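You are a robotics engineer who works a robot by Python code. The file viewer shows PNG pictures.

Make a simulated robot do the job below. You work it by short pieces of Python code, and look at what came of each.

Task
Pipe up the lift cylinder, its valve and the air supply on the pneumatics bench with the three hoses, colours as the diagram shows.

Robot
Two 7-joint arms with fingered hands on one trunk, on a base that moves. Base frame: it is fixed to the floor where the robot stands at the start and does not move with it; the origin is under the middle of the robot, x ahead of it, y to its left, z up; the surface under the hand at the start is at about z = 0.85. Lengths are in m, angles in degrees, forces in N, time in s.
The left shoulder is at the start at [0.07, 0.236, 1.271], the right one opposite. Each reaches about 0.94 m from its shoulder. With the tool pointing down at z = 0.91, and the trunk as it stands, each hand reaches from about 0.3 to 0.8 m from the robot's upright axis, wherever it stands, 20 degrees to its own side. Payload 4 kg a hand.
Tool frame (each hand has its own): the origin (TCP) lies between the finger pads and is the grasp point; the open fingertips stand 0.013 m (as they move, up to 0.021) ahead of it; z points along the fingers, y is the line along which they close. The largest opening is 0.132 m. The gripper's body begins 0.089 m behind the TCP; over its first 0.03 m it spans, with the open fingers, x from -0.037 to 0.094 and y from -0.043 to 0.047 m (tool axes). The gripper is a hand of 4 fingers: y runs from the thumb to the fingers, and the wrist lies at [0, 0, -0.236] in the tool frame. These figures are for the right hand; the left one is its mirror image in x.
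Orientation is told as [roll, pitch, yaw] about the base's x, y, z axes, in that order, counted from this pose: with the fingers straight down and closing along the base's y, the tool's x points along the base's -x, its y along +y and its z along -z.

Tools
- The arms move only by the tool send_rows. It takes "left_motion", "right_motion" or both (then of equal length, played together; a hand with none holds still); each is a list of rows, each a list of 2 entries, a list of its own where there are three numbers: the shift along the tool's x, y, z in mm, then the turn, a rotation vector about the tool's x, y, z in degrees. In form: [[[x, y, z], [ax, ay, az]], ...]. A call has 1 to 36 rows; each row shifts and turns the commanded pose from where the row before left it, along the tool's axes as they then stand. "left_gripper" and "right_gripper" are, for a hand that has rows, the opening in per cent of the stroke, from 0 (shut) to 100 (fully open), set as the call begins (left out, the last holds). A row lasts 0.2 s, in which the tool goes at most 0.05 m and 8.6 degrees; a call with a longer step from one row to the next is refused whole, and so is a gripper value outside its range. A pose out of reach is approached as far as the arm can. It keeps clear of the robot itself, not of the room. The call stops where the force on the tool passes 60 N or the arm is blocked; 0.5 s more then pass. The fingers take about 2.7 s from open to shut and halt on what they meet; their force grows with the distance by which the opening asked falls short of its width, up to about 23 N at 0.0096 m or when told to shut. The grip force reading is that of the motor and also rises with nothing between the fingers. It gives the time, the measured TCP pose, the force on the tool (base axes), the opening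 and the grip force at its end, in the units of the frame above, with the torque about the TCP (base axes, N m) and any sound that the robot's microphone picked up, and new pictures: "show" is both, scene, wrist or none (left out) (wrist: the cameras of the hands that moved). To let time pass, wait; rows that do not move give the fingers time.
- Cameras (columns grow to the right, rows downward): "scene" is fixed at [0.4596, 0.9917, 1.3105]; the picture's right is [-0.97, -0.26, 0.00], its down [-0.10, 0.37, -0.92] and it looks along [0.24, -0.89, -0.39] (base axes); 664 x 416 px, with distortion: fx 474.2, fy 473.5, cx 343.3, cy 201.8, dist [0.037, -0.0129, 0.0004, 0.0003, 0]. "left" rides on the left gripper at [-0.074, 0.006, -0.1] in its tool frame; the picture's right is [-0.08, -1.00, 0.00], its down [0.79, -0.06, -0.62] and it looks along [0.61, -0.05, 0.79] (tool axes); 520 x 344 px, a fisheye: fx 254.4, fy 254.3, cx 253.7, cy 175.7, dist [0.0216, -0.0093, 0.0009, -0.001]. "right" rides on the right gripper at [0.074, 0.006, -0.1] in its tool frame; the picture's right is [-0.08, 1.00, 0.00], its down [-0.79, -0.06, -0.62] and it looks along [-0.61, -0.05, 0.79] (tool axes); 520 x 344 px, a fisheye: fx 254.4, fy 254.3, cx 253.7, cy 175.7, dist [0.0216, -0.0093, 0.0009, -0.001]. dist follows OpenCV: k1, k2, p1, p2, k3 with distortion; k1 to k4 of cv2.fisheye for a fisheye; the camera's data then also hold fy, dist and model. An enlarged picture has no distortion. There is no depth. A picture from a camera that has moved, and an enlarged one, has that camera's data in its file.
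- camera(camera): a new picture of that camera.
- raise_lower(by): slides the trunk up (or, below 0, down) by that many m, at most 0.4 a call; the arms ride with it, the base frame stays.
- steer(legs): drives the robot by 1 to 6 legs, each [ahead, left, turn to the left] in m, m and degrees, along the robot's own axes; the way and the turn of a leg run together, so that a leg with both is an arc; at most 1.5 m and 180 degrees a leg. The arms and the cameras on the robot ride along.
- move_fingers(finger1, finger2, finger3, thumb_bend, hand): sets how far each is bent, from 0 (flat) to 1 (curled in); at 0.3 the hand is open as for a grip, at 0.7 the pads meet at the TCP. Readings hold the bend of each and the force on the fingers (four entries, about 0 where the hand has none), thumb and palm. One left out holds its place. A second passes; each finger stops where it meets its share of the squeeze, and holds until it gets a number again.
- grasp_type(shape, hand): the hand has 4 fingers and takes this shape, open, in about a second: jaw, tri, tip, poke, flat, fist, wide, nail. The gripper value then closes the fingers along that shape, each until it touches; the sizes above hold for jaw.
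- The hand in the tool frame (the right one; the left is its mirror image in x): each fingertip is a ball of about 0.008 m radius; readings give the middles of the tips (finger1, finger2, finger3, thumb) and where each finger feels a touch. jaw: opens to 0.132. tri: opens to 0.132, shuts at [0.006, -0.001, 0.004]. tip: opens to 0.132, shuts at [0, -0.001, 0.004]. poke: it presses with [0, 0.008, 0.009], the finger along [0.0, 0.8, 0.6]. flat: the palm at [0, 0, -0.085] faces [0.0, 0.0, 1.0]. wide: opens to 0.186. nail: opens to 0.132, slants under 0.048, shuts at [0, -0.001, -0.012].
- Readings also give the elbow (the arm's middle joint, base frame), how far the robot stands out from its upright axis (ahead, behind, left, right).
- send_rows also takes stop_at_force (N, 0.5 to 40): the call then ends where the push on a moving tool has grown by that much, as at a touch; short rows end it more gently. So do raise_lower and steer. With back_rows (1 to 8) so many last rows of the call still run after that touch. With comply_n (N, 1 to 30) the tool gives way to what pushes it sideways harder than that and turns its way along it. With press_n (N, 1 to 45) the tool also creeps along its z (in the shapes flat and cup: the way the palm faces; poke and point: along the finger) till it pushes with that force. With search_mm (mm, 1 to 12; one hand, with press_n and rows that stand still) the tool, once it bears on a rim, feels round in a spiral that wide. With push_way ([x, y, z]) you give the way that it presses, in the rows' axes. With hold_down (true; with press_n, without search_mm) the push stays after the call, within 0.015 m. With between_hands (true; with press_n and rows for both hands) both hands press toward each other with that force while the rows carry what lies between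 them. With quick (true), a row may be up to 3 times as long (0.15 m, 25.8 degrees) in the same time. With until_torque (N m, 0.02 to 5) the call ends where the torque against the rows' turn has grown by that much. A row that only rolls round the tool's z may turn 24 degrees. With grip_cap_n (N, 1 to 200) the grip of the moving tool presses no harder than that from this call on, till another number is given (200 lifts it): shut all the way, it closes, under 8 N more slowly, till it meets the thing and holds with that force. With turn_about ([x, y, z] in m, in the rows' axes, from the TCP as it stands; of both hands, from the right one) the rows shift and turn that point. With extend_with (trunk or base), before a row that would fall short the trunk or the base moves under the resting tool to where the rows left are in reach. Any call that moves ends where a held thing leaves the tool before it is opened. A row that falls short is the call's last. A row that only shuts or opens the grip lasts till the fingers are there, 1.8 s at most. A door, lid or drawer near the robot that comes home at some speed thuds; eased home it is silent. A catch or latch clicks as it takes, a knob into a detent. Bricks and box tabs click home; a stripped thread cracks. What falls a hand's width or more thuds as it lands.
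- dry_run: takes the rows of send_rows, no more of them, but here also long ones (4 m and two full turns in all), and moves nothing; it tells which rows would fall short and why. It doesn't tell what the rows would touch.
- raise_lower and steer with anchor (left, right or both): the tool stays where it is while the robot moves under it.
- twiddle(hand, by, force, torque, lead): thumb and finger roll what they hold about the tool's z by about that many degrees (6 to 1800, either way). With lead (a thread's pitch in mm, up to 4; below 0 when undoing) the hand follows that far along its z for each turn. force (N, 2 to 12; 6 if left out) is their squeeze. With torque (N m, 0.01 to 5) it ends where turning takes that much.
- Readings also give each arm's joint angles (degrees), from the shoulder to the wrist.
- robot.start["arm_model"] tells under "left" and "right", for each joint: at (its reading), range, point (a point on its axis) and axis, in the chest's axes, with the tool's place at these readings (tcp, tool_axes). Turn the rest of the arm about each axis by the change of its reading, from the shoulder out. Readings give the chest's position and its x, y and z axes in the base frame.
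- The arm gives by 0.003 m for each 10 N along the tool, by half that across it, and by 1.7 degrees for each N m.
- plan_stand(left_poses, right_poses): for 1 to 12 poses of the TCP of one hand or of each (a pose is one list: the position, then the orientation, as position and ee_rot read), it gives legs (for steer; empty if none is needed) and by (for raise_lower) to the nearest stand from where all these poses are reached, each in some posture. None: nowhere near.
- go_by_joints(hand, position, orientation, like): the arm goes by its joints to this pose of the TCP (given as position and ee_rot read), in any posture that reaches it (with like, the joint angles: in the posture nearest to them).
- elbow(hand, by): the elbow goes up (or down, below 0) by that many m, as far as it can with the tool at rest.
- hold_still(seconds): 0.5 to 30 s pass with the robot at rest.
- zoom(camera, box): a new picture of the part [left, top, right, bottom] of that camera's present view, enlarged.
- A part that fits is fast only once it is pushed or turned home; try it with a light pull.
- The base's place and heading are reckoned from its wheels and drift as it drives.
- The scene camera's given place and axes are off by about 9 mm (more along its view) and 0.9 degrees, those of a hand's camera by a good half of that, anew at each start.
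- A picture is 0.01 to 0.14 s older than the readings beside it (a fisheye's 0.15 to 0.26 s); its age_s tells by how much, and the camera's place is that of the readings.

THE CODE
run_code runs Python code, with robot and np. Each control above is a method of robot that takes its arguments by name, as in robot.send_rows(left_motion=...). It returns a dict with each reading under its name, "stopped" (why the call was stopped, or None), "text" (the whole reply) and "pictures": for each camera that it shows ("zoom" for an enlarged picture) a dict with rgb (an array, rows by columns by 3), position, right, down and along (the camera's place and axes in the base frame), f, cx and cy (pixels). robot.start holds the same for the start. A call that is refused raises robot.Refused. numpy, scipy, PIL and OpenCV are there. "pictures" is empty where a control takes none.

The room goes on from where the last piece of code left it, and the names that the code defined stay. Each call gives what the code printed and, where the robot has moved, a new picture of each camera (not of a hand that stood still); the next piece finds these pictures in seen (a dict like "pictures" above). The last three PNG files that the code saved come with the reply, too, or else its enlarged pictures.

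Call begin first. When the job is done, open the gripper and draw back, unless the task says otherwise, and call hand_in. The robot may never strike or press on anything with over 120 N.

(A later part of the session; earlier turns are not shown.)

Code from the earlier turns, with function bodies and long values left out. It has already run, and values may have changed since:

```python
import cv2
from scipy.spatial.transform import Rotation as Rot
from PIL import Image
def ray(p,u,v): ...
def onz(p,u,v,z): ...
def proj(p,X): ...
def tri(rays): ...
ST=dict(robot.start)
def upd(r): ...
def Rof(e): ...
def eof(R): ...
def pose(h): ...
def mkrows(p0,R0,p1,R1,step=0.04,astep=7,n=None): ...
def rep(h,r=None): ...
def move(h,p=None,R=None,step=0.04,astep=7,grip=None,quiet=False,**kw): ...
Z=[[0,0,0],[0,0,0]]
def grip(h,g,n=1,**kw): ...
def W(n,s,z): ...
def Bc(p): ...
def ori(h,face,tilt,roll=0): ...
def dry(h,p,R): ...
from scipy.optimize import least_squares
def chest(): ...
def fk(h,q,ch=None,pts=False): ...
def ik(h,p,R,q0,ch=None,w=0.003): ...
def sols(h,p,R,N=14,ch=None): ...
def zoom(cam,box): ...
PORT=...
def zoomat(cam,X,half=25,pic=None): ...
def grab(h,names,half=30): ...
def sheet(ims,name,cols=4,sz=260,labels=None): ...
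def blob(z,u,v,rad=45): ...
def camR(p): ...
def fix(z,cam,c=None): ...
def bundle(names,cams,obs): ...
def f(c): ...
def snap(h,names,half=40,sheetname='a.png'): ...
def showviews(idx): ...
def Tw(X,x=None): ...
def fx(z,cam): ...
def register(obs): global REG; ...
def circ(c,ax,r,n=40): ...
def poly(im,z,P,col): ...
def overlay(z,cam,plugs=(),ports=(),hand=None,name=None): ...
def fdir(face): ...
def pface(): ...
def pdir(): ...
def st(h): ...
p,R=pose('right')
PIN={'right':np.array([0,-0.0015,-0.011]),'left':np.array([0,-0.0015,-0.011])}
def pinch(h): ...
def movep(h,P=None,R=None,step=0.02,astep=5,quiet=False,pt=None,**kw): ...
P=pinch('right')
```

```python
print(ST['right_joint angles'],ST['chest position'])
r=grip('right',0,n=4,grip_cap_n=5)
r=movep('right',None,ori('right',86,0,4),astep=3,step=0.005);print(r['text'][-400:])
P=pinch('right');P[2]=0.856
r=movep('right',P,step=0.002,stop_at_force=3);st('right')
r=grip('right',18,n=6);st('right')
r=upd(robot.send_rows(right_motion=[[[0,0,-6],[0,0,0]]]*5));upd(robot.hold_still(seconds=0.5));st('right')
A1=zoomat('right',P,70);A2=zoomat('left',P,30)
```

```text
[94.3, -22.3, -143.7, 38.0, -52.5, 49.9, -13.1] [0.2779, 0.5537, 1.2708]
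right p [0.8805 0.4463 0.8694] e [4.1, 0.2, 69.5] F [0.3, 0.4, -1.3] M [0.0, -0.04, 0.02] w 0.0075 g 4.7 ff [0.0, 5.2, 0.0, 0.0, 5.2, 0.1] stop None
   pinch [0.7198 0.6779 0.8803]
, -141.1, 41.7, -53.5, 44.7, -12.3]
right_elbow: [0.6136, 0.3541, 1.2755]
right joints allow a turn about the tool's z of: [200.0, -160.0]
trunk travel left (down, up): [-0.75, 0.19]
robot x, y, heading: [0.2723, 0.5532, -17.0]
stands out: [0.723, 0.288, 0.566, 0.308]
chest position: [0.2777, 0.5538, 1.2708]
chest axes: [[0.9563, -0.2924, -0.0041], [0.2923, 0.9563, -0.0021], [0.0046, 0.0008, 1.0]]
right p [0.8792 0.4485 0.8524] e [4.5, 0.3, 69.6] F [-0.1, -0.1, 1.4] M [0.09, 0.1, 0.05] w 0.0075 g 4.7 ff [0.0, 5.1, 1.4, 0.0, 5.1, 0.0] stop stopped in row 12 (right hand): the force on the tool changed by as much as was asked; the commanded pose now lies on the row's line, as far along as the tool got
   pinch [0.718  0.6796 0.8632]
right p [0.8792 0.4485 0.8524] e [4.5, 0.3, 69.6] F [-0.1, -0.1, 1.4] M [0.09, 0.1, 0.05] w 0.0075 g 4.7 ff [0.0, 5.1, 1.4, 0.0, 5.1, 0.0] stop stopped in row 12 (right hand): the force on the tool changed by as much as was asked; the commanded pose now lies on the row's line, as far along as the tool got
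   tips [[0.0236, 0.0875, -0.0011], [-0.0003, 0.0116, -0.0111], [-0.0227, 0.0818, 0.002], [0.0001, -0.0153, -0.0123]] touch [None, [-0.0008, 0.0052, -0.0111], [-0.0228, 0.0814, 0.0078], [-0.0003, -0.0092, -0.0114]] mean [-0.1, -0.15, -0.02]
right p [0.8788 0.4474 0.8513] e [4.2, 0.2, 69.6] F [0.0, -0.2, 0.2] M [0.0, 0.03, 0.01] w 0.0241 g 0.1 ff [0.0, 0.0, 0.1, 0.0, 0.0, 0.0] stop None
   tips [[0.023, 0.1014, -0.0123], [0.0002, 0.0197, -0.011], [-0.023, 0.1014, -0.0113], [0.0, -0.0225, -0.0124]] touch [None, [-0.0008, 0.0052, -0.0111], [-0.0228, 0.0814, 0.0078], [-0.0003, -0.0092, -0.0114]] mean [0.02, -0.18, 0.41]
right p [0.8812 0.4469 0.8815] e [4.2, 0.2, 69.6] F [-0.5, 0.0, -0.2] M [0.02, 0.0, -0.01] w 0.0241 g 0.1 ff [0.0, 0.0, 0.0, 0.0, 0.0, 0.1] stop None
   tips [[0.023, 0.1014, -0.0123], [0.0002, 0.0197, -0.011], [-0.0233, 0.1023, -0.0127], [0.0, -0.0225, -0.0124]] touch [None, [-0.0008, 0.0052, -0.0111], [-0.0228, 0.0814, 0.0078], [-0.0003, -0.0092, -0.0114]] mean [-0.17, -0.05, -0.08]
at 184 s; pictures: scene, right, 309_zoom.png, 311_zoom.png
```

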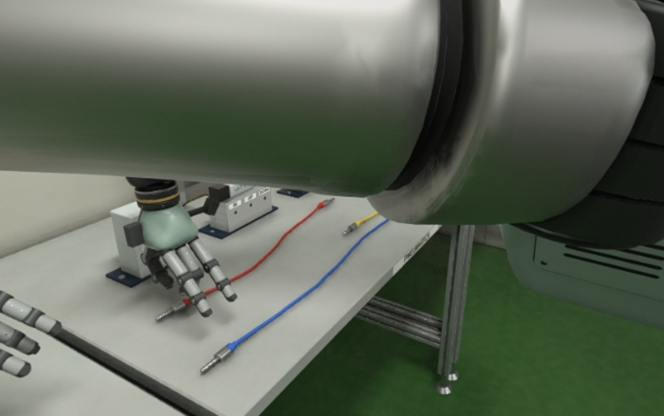

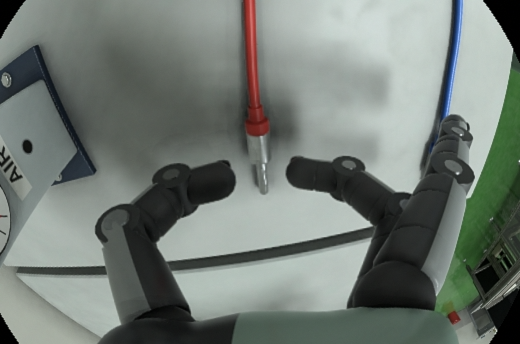

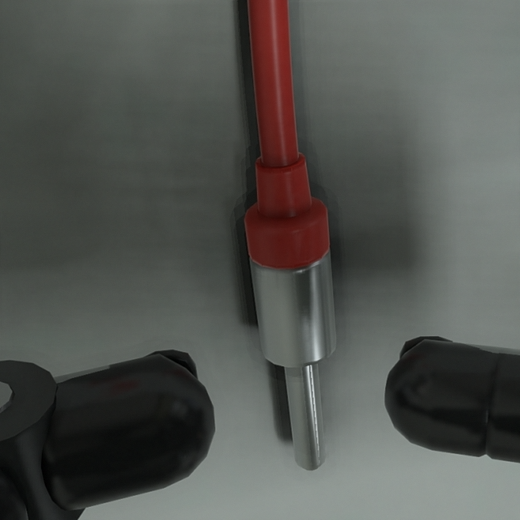

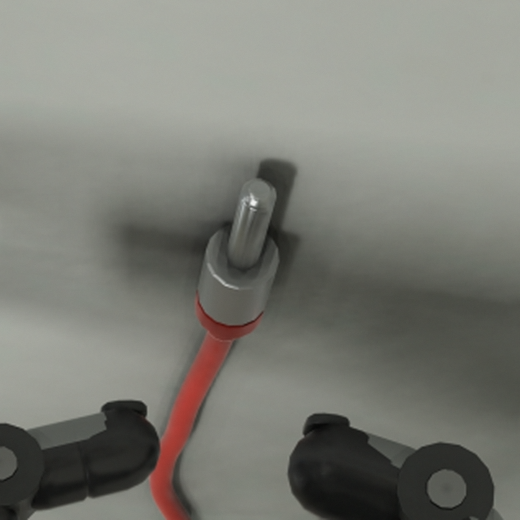

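```python
def tablefit(z,cam,uvtip,uvcol,zz=0.8565,l=0.0568):
    a=fx(z,cam);t=onz(a,*uvtip,zz);c=onz(a,*uvcol,zz);d=(t-c)/np.linalg.norm(t-c)
    b=Bc(d);face=np.degrees(np.arctan2(b[1],b[0]))
    print('tip',Bc(t),'len',np.linalg.norm(t-c),'face',face)
    return t,d,face
print([ (Bc(X),e) for X,e in [tri([ray(fx(A1,'right'),310,466),ray(fx(A2,'left'),258,192)])]])
tip,d,face=tablefit(A1,'right',(310,466),(286,217))
G=tip-0.043*d
Rg=ori('right',face,25,5)
movep('right',G+[0,0,0.035],Rg,astep=4);print(ST['right_joint angles'])
movep('right',G+[0,0,0.016],Rg,step=0.01,stop_at_force=4);upd(robot.hold_still(seconds=0.5))
p,R=pose('right');print([Bc(p+R@t) for t in np.array(ST['right_fingertips'])])
A1=zoomat('right',G+[0,0,0.005],70);A2=zoomat('left',G+[0,0,0.01],30)
overlay(A1,'right',[(tip,d)],hand='right',name='a.png');overlay(A2,'left',[(tip,d)],hand='right',name='b.png');
```

```text
[(array([0.7199, 0.7229, 0.856 ]), [0.0008888500783012602, 0.0008888500783013806])]
tip [0.7208 0.7225 0.8565] len 0.05540749453403 face 87.07157693039703
right p [0.8822 0.4507 0.8824] e [5.6, -24.9, 67.9] F [-0.5, -0.7, 0.1] M [0.02, 0.02, 0.04] w 0.0241 g 0.1 ff [0.0, 0.0, 0.1, 0.0, 0.0, 0.0] stop None
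   pinch [0.72   0.6779 0.8922]
[92.7, 4.7, -118.1, 63.9, -42.5, 27.9, -16.2]
right p [0.8805 0.4545 0.8625] e [5.6, -24.9, 67.9] F [-0.5, 0.0, 0.0] M [0.03, 0.0, 0.04] w 0.0241 g 0.0 ff [0.0, 0.0, 0.0, 0.1, 0.0, 0.0] stop None
   pinch [0.7173 0.6811 0.8723]
[array([0.6133, 0.6659, 0.8728]), array([0.6965, 0.6824, 0.874 ]), array([0.6165, 0.7075, 0.8927]), array([0.7386, 0.6796, 0.8716])]
at 189 s; pictures: scene, right, a.png, b.png
```

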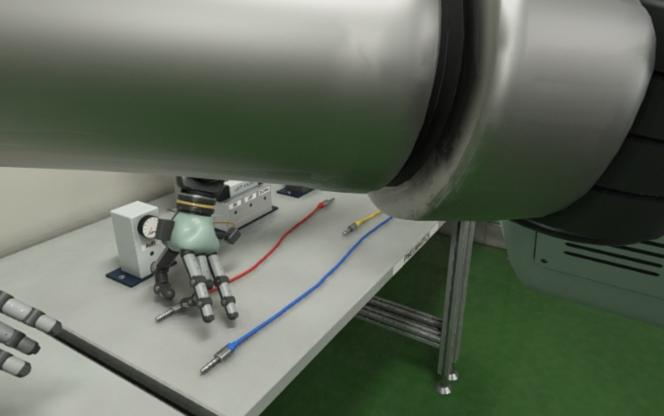

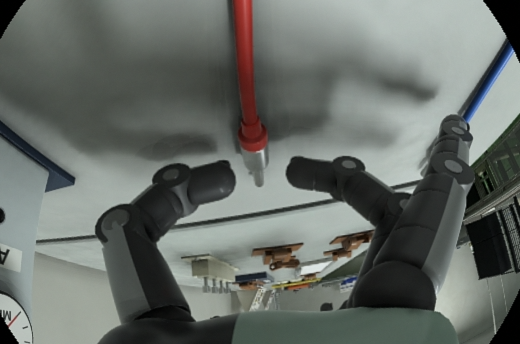

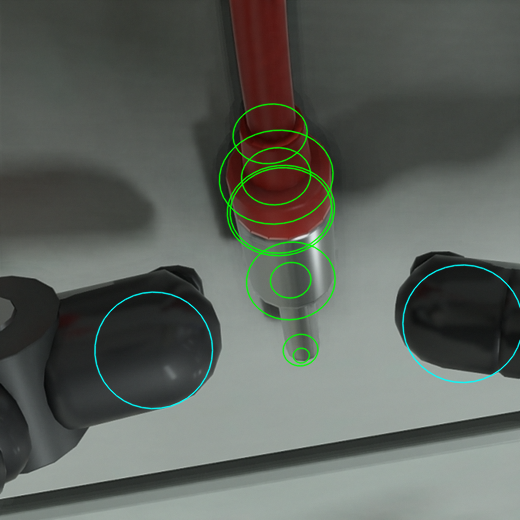

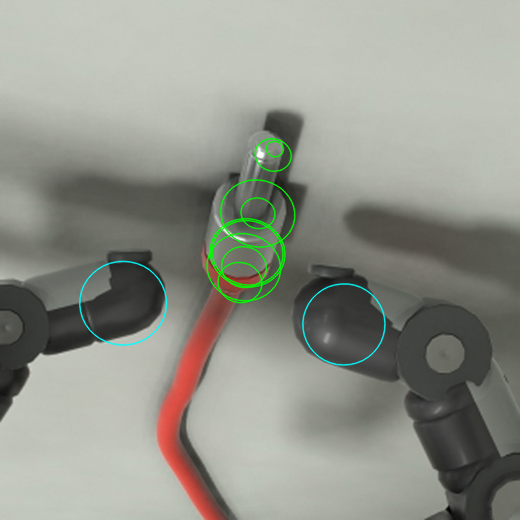

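```python
def pick(h,G,R):
    movep(h,np.r_[G[:2],0.864],R,step=0.004,stop_at_force=3,quiet=True)
    dn=list(map(float,pose(h)[1].T@[0,0,-1]))
    r=upd(robot.send_rows(**{h+'_motion':[Z]*8},press_n=3,push_way=dn));st(h)
    r=upd(robot.send_rows(**{h+'_motion':[Z]*10,h+'_gripper':0},grip_cap_n=5,press_n=3,push_way=dn));st(h)
    up=list(map(float,pose(h)[1].T@[0,0,5]))
    r=upd(robot.send_rows(**{h+'_motion':[[up,[0,0,0]]]*5}));print(r['stopped']);upd(robot.hold_still(seconds=0.7));st(h)
pick('right',G,Rg)
A1=zoomat('right',pinch('right'),60);A2=zoomat('left',pinch('right'),30)
```

```text
right p [0.8823 0.4536 0.8501] e [5.1, -25.1, 68.7] F [0.9, -0.2, 4.3] M [-0.04, -0.07, 0.05] w 0.0243 g 0.1 ff [0.0, 0.0, 0.0, 0.0, 3.8, 0.1] stop None
   tips [[0.023, 0.1014, -0.0123], [0.0002, 0.0197, -0.011], [-0.0233, 0.1023, -0.0127], [0.0003, -0.0206, -0.0127]] touch [None, None, None, [0.0052, -0.0228, -0.0029]] mean [0.41, 0.23, 1.63]
right p [0.8801 0.4537 0.8529] e [6.0, -24.7, 68.3] F [-2.7, 0.6, 4.6] M [0.03, 0.42, -0.01] w 0.008 g 4.7 ff [4.2, 3.6, 0.0, 0.0, 3.6, 0.0] stop None
   tips [[0.0226, 0.0936, -0.0048], [-0.0005, 0.0105, -0.0106], [-0.0239, 0.0831, 0.0007], [-0.0005, -0.0151, -0.0136]] touch [[0.0252, 0.0928, -0.0003], [0.0014, 0.005, -0.0095], None, [0.0013, -0.0077, -0.0092]] mean [-1.37, 0.21, 3.95]
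None
right p [0.8818 0.4542 0.8772] e [5.2, -24.9, 68.8] F [0.8, 0.5, 0.1] M [-0.02, 0.03, -0.03] w 0.0085 g 3.2 ff [0.0, 2.9, 0.0, 0.0, 2.8, 0.0] stop None
   tips [[0.0221, 0.0905, -0.0018], [-0.0005, 0.0105, -0.0106], [-0.0228, 0.0888, -0.0025], [-0.0005, -0.0151, -0.0136]] touch [None, [0.001, 0.0049, -0.0093], None, [0.0013, -0.0078, -0.0097]] mean [-0.02, -0.11, -0.34]
at 197 s; pictures: scene, right, 327_zoom.png, 329_zoom.png
```

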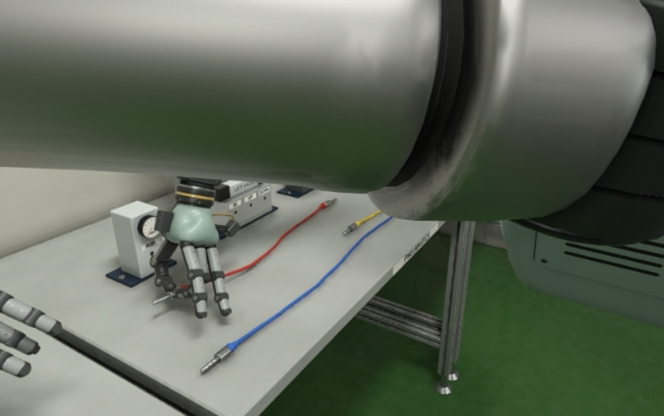

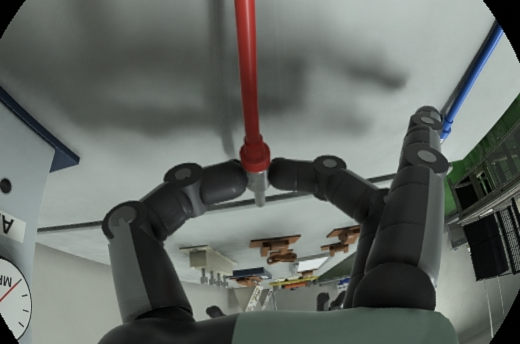

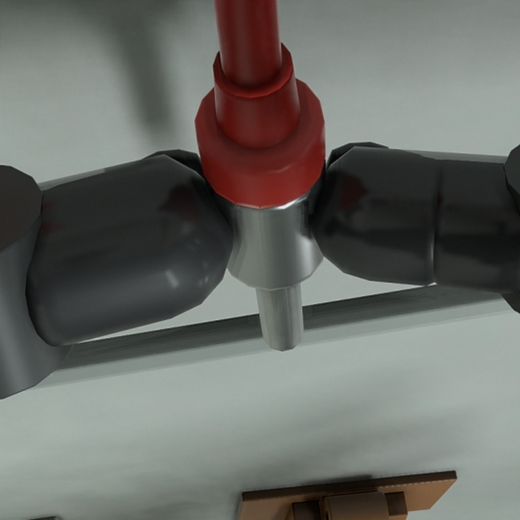

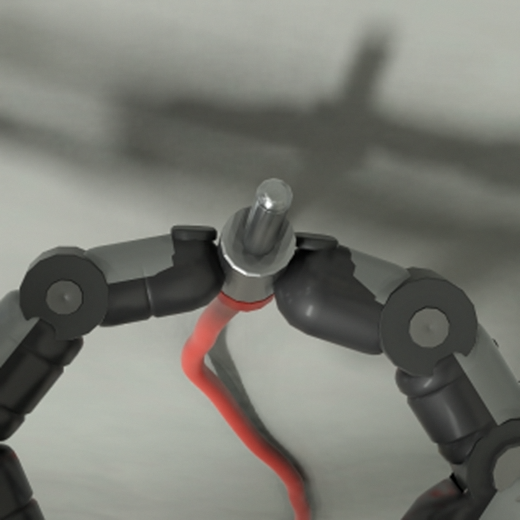

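```python
def squeeze(h,caps=(8,12,16)):
    for cap in caps:
        r=grip(h,0,n=5,grip_cap_n=cap);upd(robot.hold_still(seconds=0.6))
        print(cap,ST[h+'_width'],ST[h+'_finger forces'],ST.get(h+'_touch'),r['stopped'])
        if r['stopped']: break
squeeze('right')
A1=zoomat('right',pinch('right'),60);A2=zoomat('left',pinch('right'),30)
```

```text
8 0.0085 [0.1, 2.8, 0.0, 0.0, 2.9, 0.0] [None, [0.0012, 0.0054, -0.0086], None, [0.0017, -0.0082, -0.0097]] None
12 0.0078 [0.0, 4.3, 0.1, 0.0, 4.2, 0.0] [None, [0.0002, 0.0055, -0.0096], None, [0.0015, -0.008, -0.0104]] None
16 0.0072 [0.0, 6.1, 0.0, 0.1, 6.0, 0.0] [None, [0.0005, 0.0048, -0.0077], None, [-0.0001, -0.0078, -0.0093]] None
at 202 s; pictures: scene, 338_zoom.png, 340_zoom.png
```

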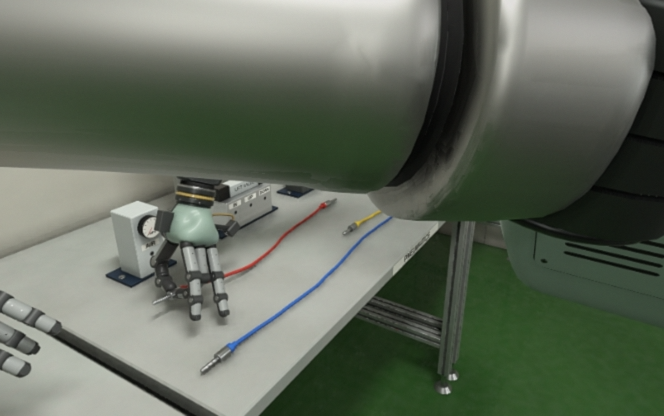

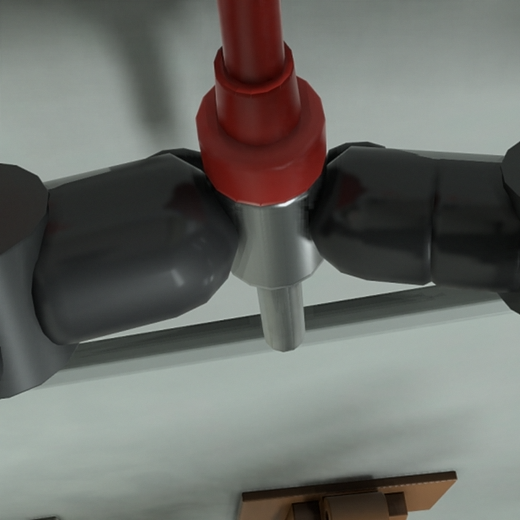

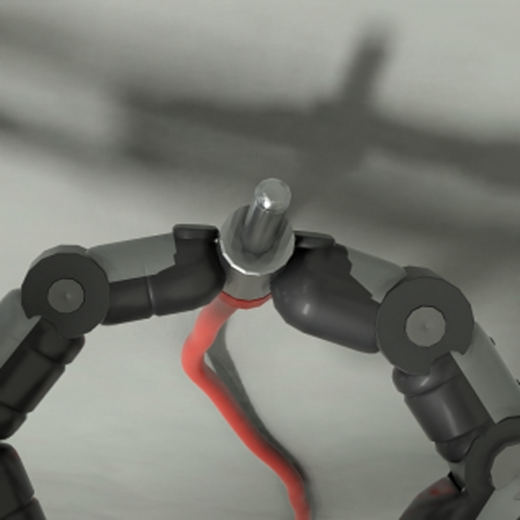

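```python
squeeze('right',(20,200));upd(robot.hold_still(seconds=2));st('right')
A1=zoomat('right',pinch('right'),60);A2=zoomat('left',pinch('right'),20)
```

```text
20 0.0065 [0.0, 7.8, 0.0, 0.0, 7.7, 0.1] [None, [-0.0013, 0.0052, -0.0088], None, [-0.001, -0.0083, -0.0073]] None
200 0.0065 [0.1, 8.7, 0.1, 0.0, 8.6, 0.0] [None, [-0.0009, 0.0056, -0.0077], None, [-0.001, -0.0074, -0.0087]] None
right p [0.8819 0.4542 0.8772] e [5.2, -24.9, 68.8] F [0.9, 0.0, -0.1] M [-0.01, 0.01, 0.0] w 0.0065 g 10.2 ff [0.0, 8.7, 0.1, 0.0, 8.7, 0.1] stop None
   tips [[0.0232, 0.0882, -0.0011], [0.0008, 0.0106, -0.0111], [-0.023, 0.077, 0.0036], [0.0005, -0.0153, -0.0137]] touch [None, [-0.0011, 0.0053, -0.0063], None, [-0.0005, -0.008, -0.0081]] mean [0.05, 0.15, -0.45]
at 207 s; pictures: scene, 348_zoom.png, 350_zoom.png
```

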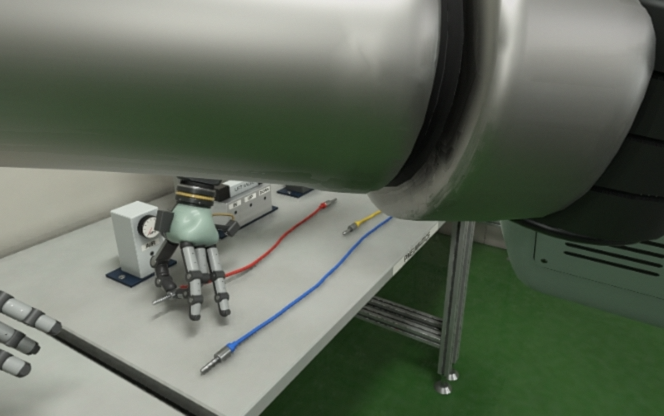

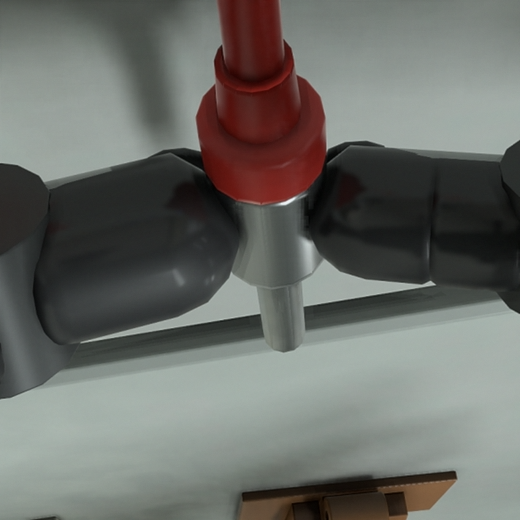

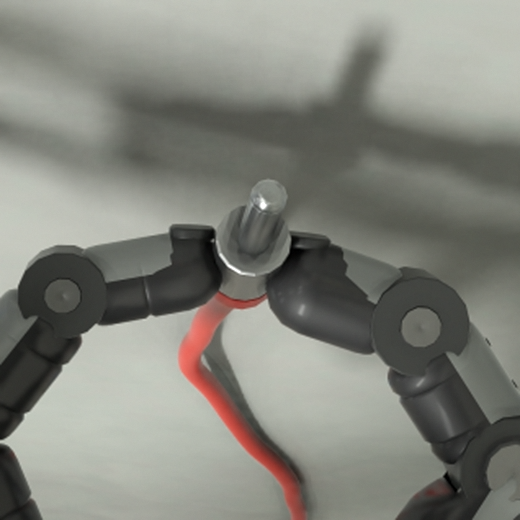

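```python
pf=pface();print(pf,Bc(PORT['AIR']))
movep('right',W(0.735,0.66,0.90),ori('right',45,25,5),astep=3);print(ST['right_finger forces'],ST['right_touch'])
P=PORT['AIR']-pdir()*0.073
movep('right',P,ori('right',pf,25,5),astep=3,stop_at_force=6);upd(robot.hold_still(seconds=1));st('right');print(ST['right_joint angles'])
A1=zoomat('right',pinch('right')+pdir()*0.03,60);A2=zoomat('left',pinch('right')+pdir()*0.03,50)
```

```text
0.7562905673927979 [0.8408 0.6329 0.8929]
right p [0.8938 0.4266 0.8884] e [5.5, -24.9, 26.0] F [0.3, -0.2, -0.1] M [0.01, -0.03, -0.01] w 0.0065 g 10.4 ff [0.0, 8.8, 0.1, 0.0, 8.6, 0.0] stop None
   pinch [0.7342 0.6579 0.8982]
[0.0, 8.8, 0.1, 0.0, 8.6, 0.0] [None, [-0.0016, 0.0042, -0.0072], None, [-0.0006, -0.0083, -0.008]]
right p [0.9213 0.3895 0.8838] e [5.3, -24.7, -17.8] F [0.4, -0.8, -1.3] M [0.0, 0.0, 0.03] w 0.0065 g 9.8 ff [0.0, 8.5, 0.0, 0.0, 8.7, 0.0] stop None
   pinch [0.7682 0.6327 0.8936]
right p [0.9213 0.3895 0.884 ] e [5.3, -24.8, -17.8] F [0.1, 0.4, -0.4] M [-0.01, -0.02, 0.01] w 0.0064 g 10.5 ff [0.1, 8.6, 0.1, 0.1, 8.7, 0.0] stop None
   tips [[0.0232, 0.0882, -0.0011], [0.0008, 0.0106, -0.0111], [-0.023, 0.077, 0.0036], [0.0005, -0.0153, -0.0137]] touch [None, [-0.0015, 0.0044, -0.007], None, [-0.0009, -0.0071, -0.0075]] mean [-0.14, -0.29, -0.38]
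[86.3, 6.5, -102.3, 72.4, -61.3, -20.3, 63.3]
at 215 s; pictures: scene, right, 356_zoom.png, 358_zoom.png
```

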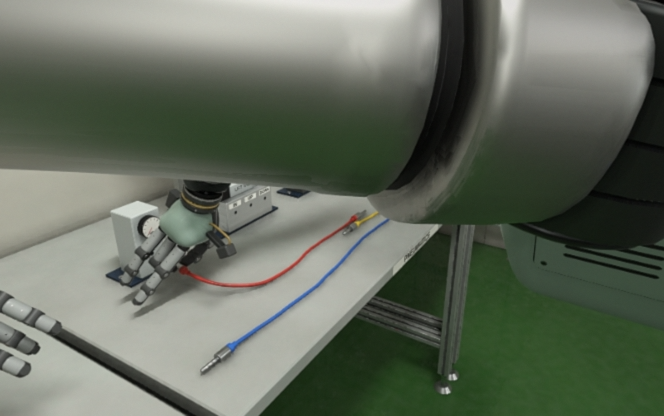

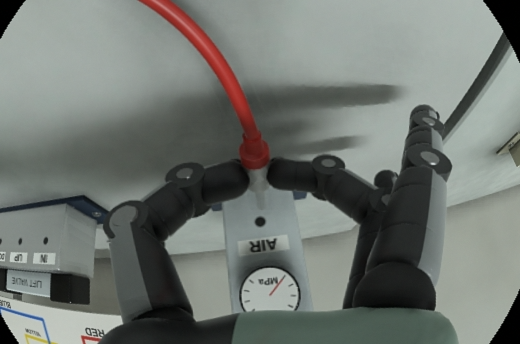

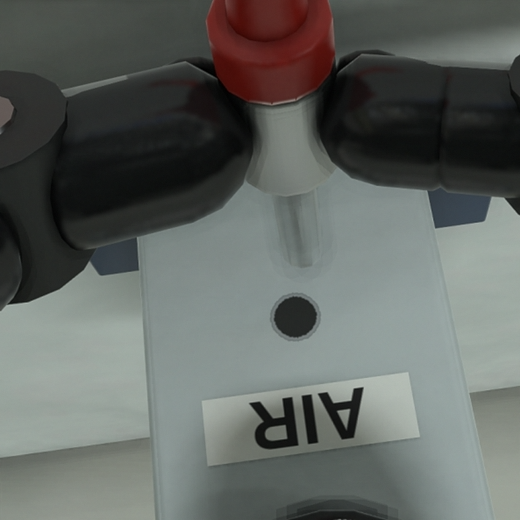

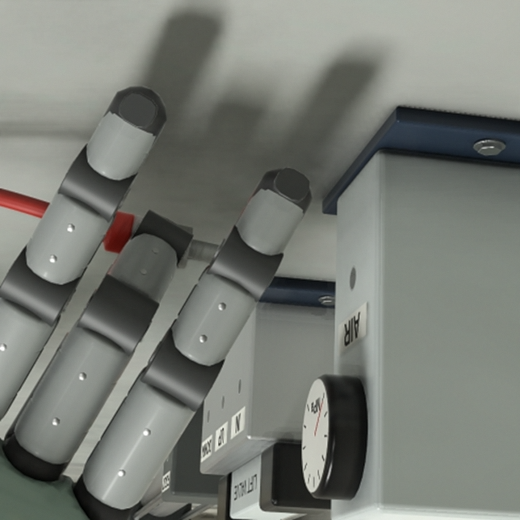

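```python
move('left',W(0.85,0.86,0.98),ori('left',-100,25));upd(robot.hold_still(seconds=0.7));print(ST['left_joint angles'])
A1=zoomat('right',pinch('right')+pdir()*0.02,60);A2=zoomat('left',pinch('right')+pdir()*0.03,40)
```

```text
left p [1.0443 0.5971 0.9775] e [0.0, 26.0, 66.4] F [-0.4, 0.0, -0.6] M [0.02, 0.0, 0.02] w 0.1322 g 0.2 ff [0.1, 0.1, 0.0, 0.0, 0.1, 0.0] stop None
[98.0, 15.8, -144.9, 28.5, -45.4, 73.4, -57.9]
at 218 s; pictures: scene, left, 363_zoom.png, 365_zoom.png
```

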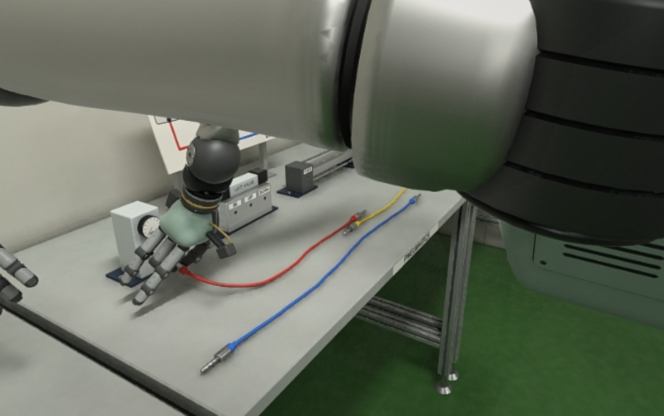

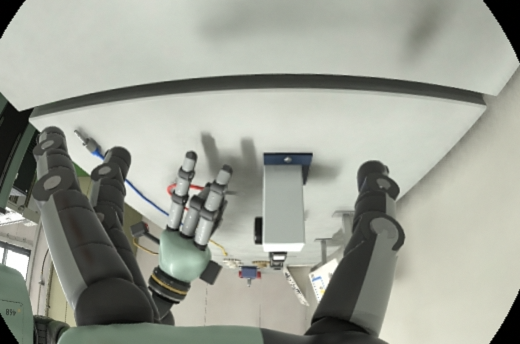

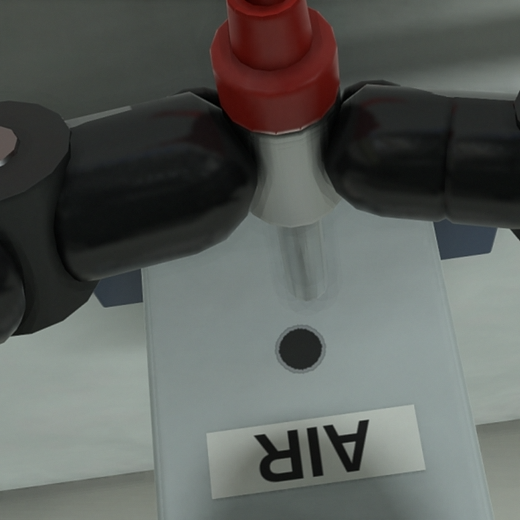

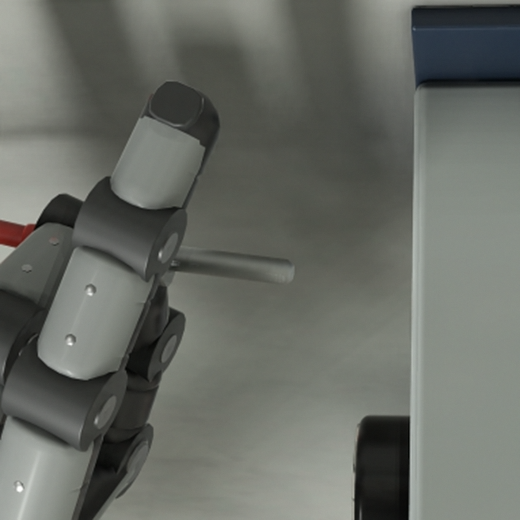

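```python
def dirof(face,el): 
    return W(np.cos(np.radians(face))*np.cos(np.radians(el)),np.sin(np.radians(face))*np.cos(np.radians(el)),np.sin(np.radians(el)))
def fitplug(views,tip0,face0,el0=0,prior=None):
    vs=[(fx(z,cam),cons) for z,cam,cons in views]
    def f(x):
        t=x[:3];d=dirof(x[3],x[4]);res=[]
        for z,cons in vs:
            for c in cons:
                o,r=ray(z,*c[-1])
                if c[0]=='p': res+=list(np.cross(t-d*c[1]-o,r))
                elif c[0]=='e':
                    n=np.cross(r,d);res.append(abs(np.dot(t-o,n))/np.linalg.norm(n)-c[1])
                elif c[0]=='a':
                    n=np.cross(r,d);res.append(np.dot(t-o,n)/np.linalg.norm(n))
                elif c[0]=='c':
                    P=circ(t-d*c[1],d,c[2],720);res.append(np.linalg.norm(np.cross(P-o,r),axis=1).min())
        if prior is not None: res+=list(np.cross(prior-t,d)*0.2)
        return np.array(res)*1000
    s=least_squares(f,np.r_[tip0,face0,el0],x_scale=[.001,.001,.001,1,1],diff_step=None)
    t=s.x[:3];print('tip',Bc(t),'face %.1f el %.1f'%(s.x[3],s.x[4]),'res',np.round(s.fun,1))
    return t,dirof(s.x[3],s.x[4])
def inhand(h,t,d):
    p,R=pose(h);tt=R.T@(t-p);dd=R.T@d;print('in tool',tt,dd,'pinch at l=',np.dot(tt-PIN[h],dd),'off',np.cross(tt-PIN[h],dd));return tt,dd
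tip,d=fitplug([(A1,'right',[('p',0.001,(307,292)),('c',0.049,0.0074,(282,133)),('c',0.029,0.007,(297,226)),('e',0.0074,(211,60)),('e',0.0074,(338,50)),('e',0.0032,(279,240)),('e',0.0032,(323,235))]),
  (A2,'left',[('p',0.0,(294,271)),('a',(185,258)),('a',(240,265))])],pinch('right')+0.043*pdir(),pf)
TT,DD=inhand('right',tip,d);print(Bc(PORT['AIR']))
overlay(A1,'right',[(tip,d)],['AIR'],name='a.png');overlay(A2,'left',[(tip,d)],['AIR'],name='b.png');
```

```text
tip [0.8107 0.6352 0.893 ] face 1.3 el 9.7 res [-0.3 -0.7 -0.3  0.1  0.1 -0.4 -0.3 -0.1 -0.1  0.7 -0.2 -0.1 -0.4  0.1]
in tool [-0.0382  0.0003  0.0077] [-0.9648  0.0212  0.2623] pinch at l= 0.0418393352208854 off [ 0.0001 -0.0081  0.0009]
[0.8408 0.6329 0.8929]
at 218 s; pictures: a.png, b.png
```

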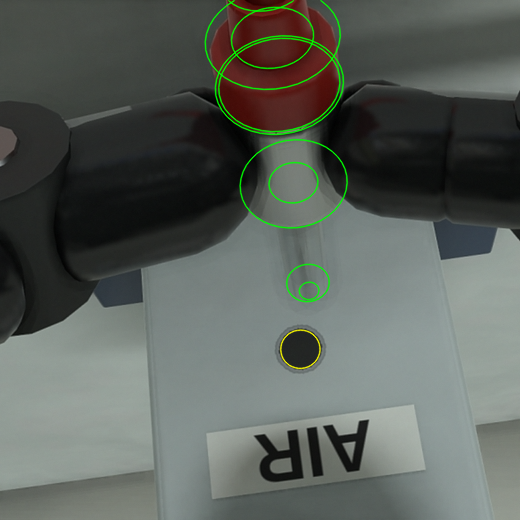

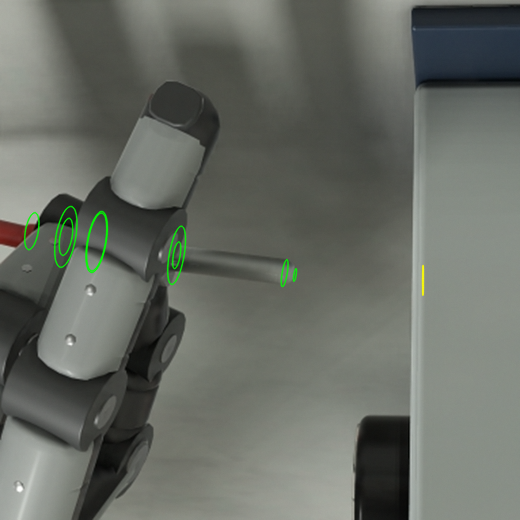

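```python
A3=zoom('left',[130,160,310,330]);a3=fx(A3,'left')
im=np.ascontiguousarray(A3['rgb'].copy())
p,R=pose('right')
for x in np.arange(-0.08,0.09,0.02):
    poly(im,a3,np.array([p+R@[x,0,z] for z in np.linspace(0,-0.2,5)]),(0,255,0) if abs(x)>1e-6 else (255,0,0))
for z in np.arange(0,-0.21,-0.02):
    poly(im,a3,np.array([p+R@[x,0,z] for x in np.linspace(-.08,.08,5)]),(0,255,0) if abs(z+0.1)>1e-6 else (255,0,0))
for z in np.arange(0.9,1.01,0.02): poly(im,a3,np.array([W(n,0.633,z) for n in (0.82,0.90)]),(255,255,0))
for n in (0.82,0.83,0.84): poly(im,a3,np.array([W(n,0.633,z) for z in (0.9,1.0)]),(255,255,0))
Image.fromarray(cv2.resize(im,None,fx=1.8,fy=1.8,interpolation=cv2.INTER_CUBIC)).save('a.png')
```

```text
at 218 s; pictures: a.png
```

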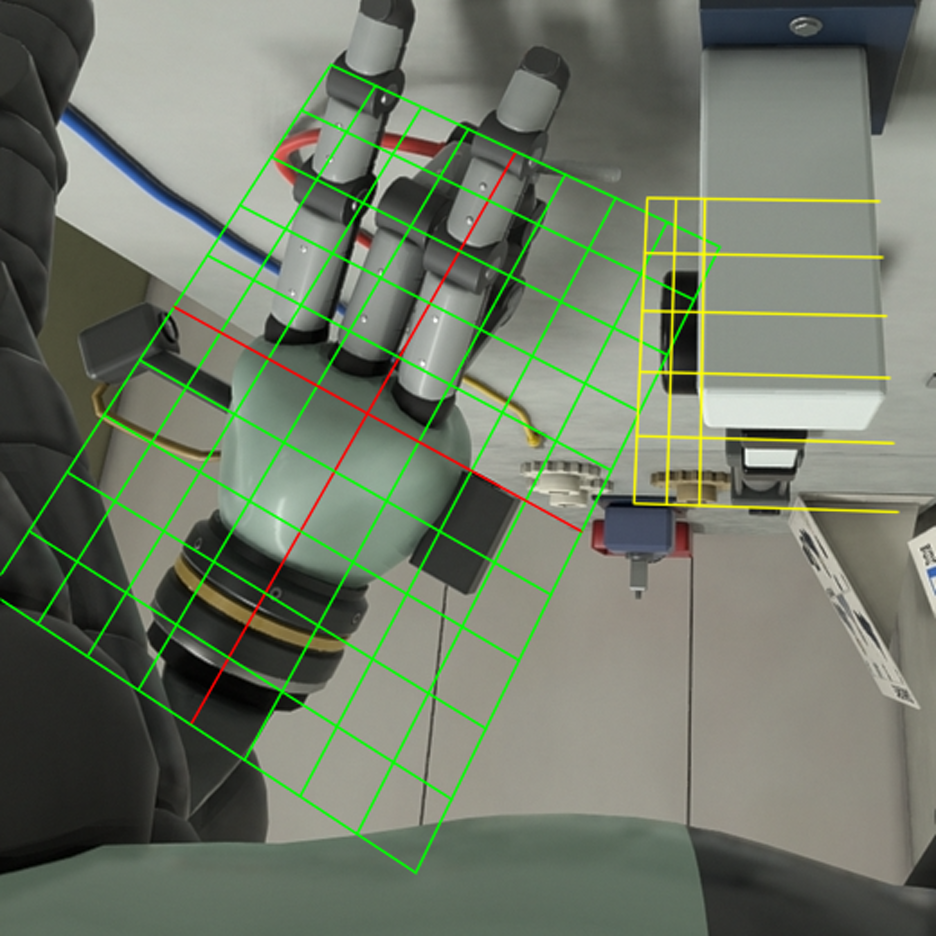

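```python
def alignR(h,DD,roll,el=0,dface=0):
    t=np.degrees(np.arcsin(DD[2]));R0=ori(h,pface(),t,roll)
    a=R0@DD;b=dirof(pface()+dface,el);ax=np.cross(a,b)
    return Rot.from_rotvec(ax/max(np.linalg.norm(ax),1e-9)*np.arcsin(np.linalg.norm(ax))).as_matrix()@R0
def tipnow(h):
    p,R=pose(h);return p+R@TT,R@DD
Ra=alignR('right',DD,0)
movep('right',PORT['AIR']-0.02*pdir(),Ra,pt=TT,astep=3,step=0.005,stop_at_force=5)
movep('right',PORT['AIR']-0.008*pdir(),Ra,pt=TT,astep=3,step=0.004,stop_at_force=3);upd(robot.hold_still(seconds=0.7));st('right')
tip,d=tipnow('right');print(Bc(tip))
A1=zoomat('right',tip-0.01*d,45);A2=zoomat('left',tip-0.01*d,30)
Image.fromarray(np.hstack([A1['rgb'],overlay(A1,'right',[(tip,d)],['AIR'])])).save('a.png');Image.fromarray(np.hstack([A2['rgb'],overlay(A2,'left',[(tip,d)],['AIR'])])).save('b.png')
```

```text
right p [0.9294 0.3849 0.891 ] e [0.3, -15.5, -17.2] F [0.5, 0.4, 0.0] M [-0.02, 0.04, -0.01] w 0.0064 g 9.7 ff [0.0, 8.5, 0.0, 0.0, 8.5, 0.1] stop None
   pinch [0.7789 0.6315 0.9016]
right p [0.9413 0.3819 0.8898] e [-0.1, -14.9, -17.0] F [0.9, 0.3, -0.9] M [0.03, 0.0, 0.02] w 0.0064 g 10.1 ff [0.1, 8.4, 0.1, 0.1, 8.4, 0.0] stop None
   pinch [0.7912 0.6321 0.9004]
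right p [0.9413 0.382  0.8897] e [-0.2, -14.9, -17.0] F [0.0, 0.2, 0.3] M [-0.01, -0.02, 0.03] w 0.0064 g 10.1 ff [0.1, 8.4, 0.0, 0.0, 8.6, 0.0] stop None
   tips [[0.0232, 0.0882, -0.0011], [0.0004, 0.0101, -0.0099], [-0.023, 0.077, 0.0036], [0.0005, -0.0153, -0.0137]] touch [None, [-0.0021, 0.0055, -0.0066], None, [-0.0009, -0.0077, -0.0075]] mean [0.04, 0.0, -0.36]
[0.833  0.6335 0.892 ]
at 221 s; pictures: scene, right, a.png, b.png
```

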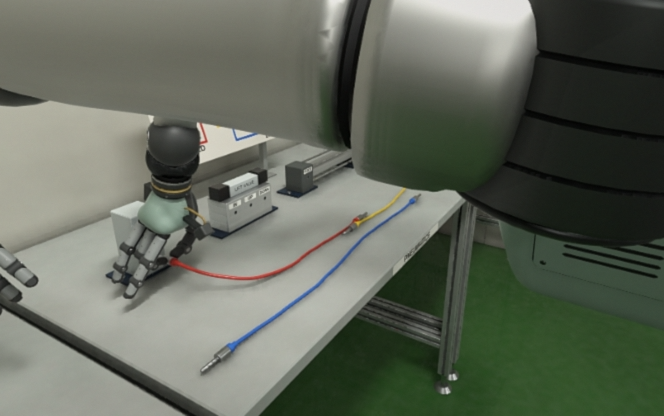

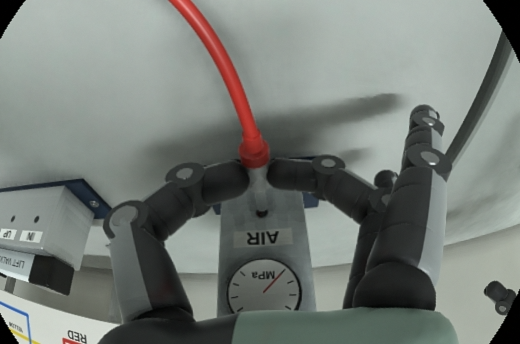

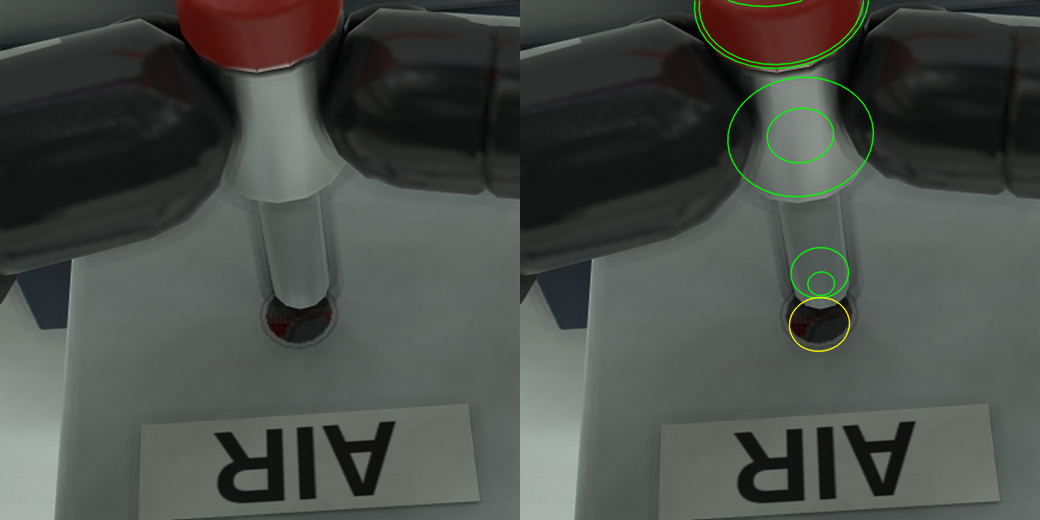

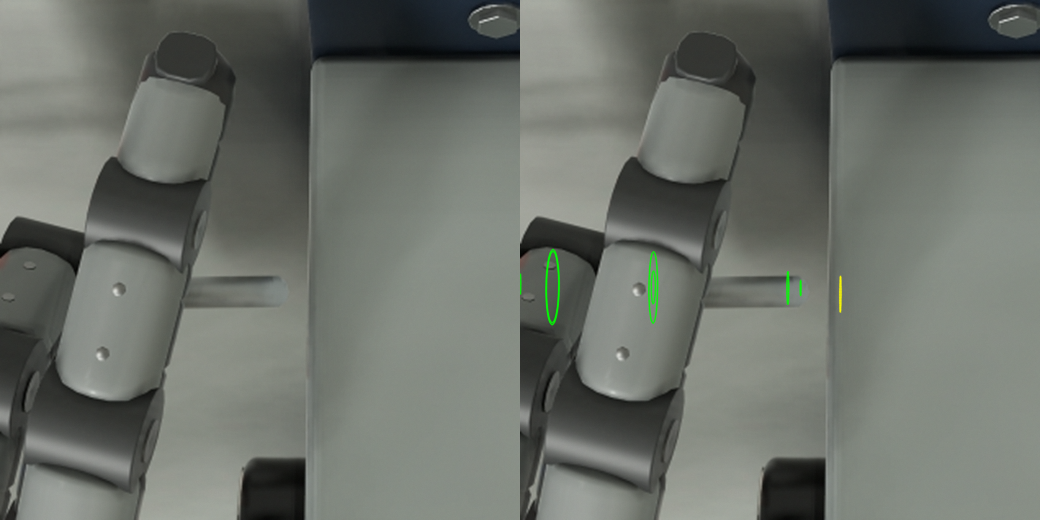

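```python
def adv(h,dist,step=0.001,dirv=None,**kw):
    dv=pdir() if dirv is None else dirv
    n=int(np.ceil(abs(dist)/step));v=pose(h)[1].T@dv*dist/n*1000
    r=upd(robot.send_rows(**{h+'_motion':[[list(map(float,v)),[0,0,0]]]*n},**kw))
    s=r['stopped'];upd(robot.hold_still(seconds=0.5))
    t,_=tipnow(h);print('adv',dist,'tip-port',Bc(t-PORT[CUR])*1000,'F',Bc(ST[h+'_mean force']),'M',Bc(ST[h+'_moment']),'ff',ST[h+'_finger forces'],'w',ST[h+'_width'],s, [l for l in r['text'].split('\n') if 'sound' in l or 'click' in l or 'heard' in l])
    return r
CUR='AIR'
r=adv('right',0.018,stop_at_force=3)
def look(h,other=None,half=50,half2=35):
    global A1,A2
    tip,d=tipnow(h)
    A1=zoomat(h,tip-0.025*d,half)
    Image.fromarray(np.hstack([A1['rgb'],overlay(A1,h,[(tip,d)],[CUR])])).save('a.png')
    if other:
        A2=zoomat(other,tip-0.02*d,half2)
        if A2: Image.fromarray(np.hstack([A2['rgb'],overlay(A2,other,[(tip,d)],[CUR])])).save('b.png')
look('right','left')
```

```text
adv 0.018 tip-port [ 8.7893  0.7086 -1.6983] F [-0.2192 -0.7741 -0.59  ] M [ 0.0277 -0.0231  0.01  ] ff [0.0, 9.2, 0.0, 0.0, 10.2, 0.0] w 0.0058 stopped in row 17 (right hand): the force on the tool changed by as much as was asked; the commanded pose now lies on the row's line, as far along as the tool got []
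at 226 s; pictures: scene, right, a.png, b.png
```

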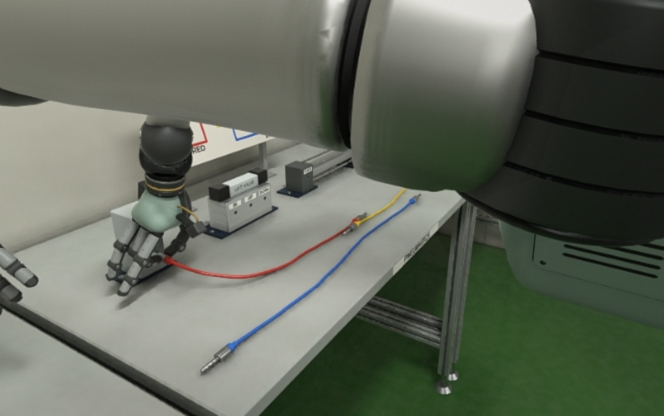

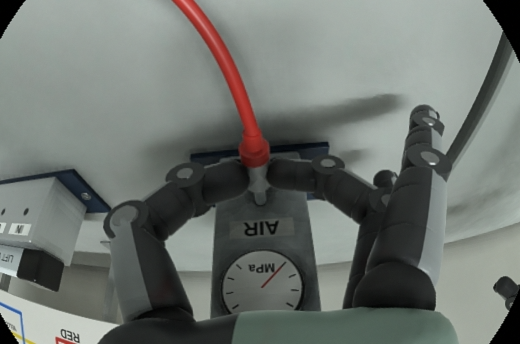

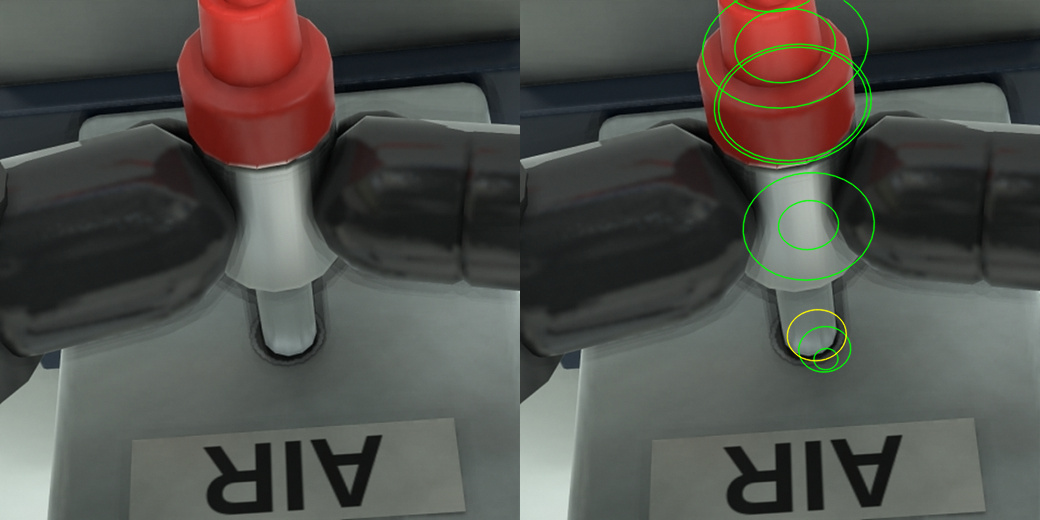

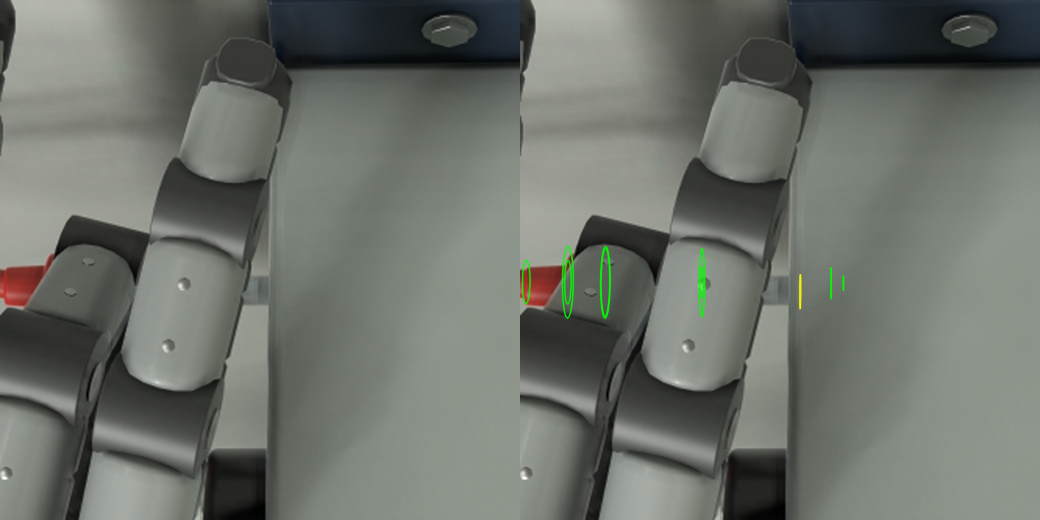

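```python
r=adv('right',0.021,stop_at_force=10);print(r['text'][-300:]);print(ST['right_touch'])
look('right','left')
```

```text
adv 0.021 tip-port [16.4957  1.1128 -1.9662] F [-2.6734 -1.1152 -1.06  ] M [-0.0028  0.0096  0.04  ] ff [0.1, 18.9, 0.0, 0.1, 21.0, 0.0] w 0.0051 stopped in row 12 (right hand): the force on the tool changed by as much as was asked; the commanded pose now lies on the row's line, as far along as the tool got []
.303]
chest position: [0.278, 0.5524, 1.2691]
chest axes: [[0.9563, -0.2923, -0.0047], [0.2923, 0.9563, -0.0009], [0.0047, -0.0005, 1.0]]
stopped in row 12 (right hand): the force on the tool changed by as much as was asked; the commanded pose now lies on the row's line, as far along as the tool got
[None, [-0.0026, 0.0046, -0.005], None, [-0.0019, -0.0092, -0.0065]]
at 229 s; pictures: scene, right, a.png, b.png
```

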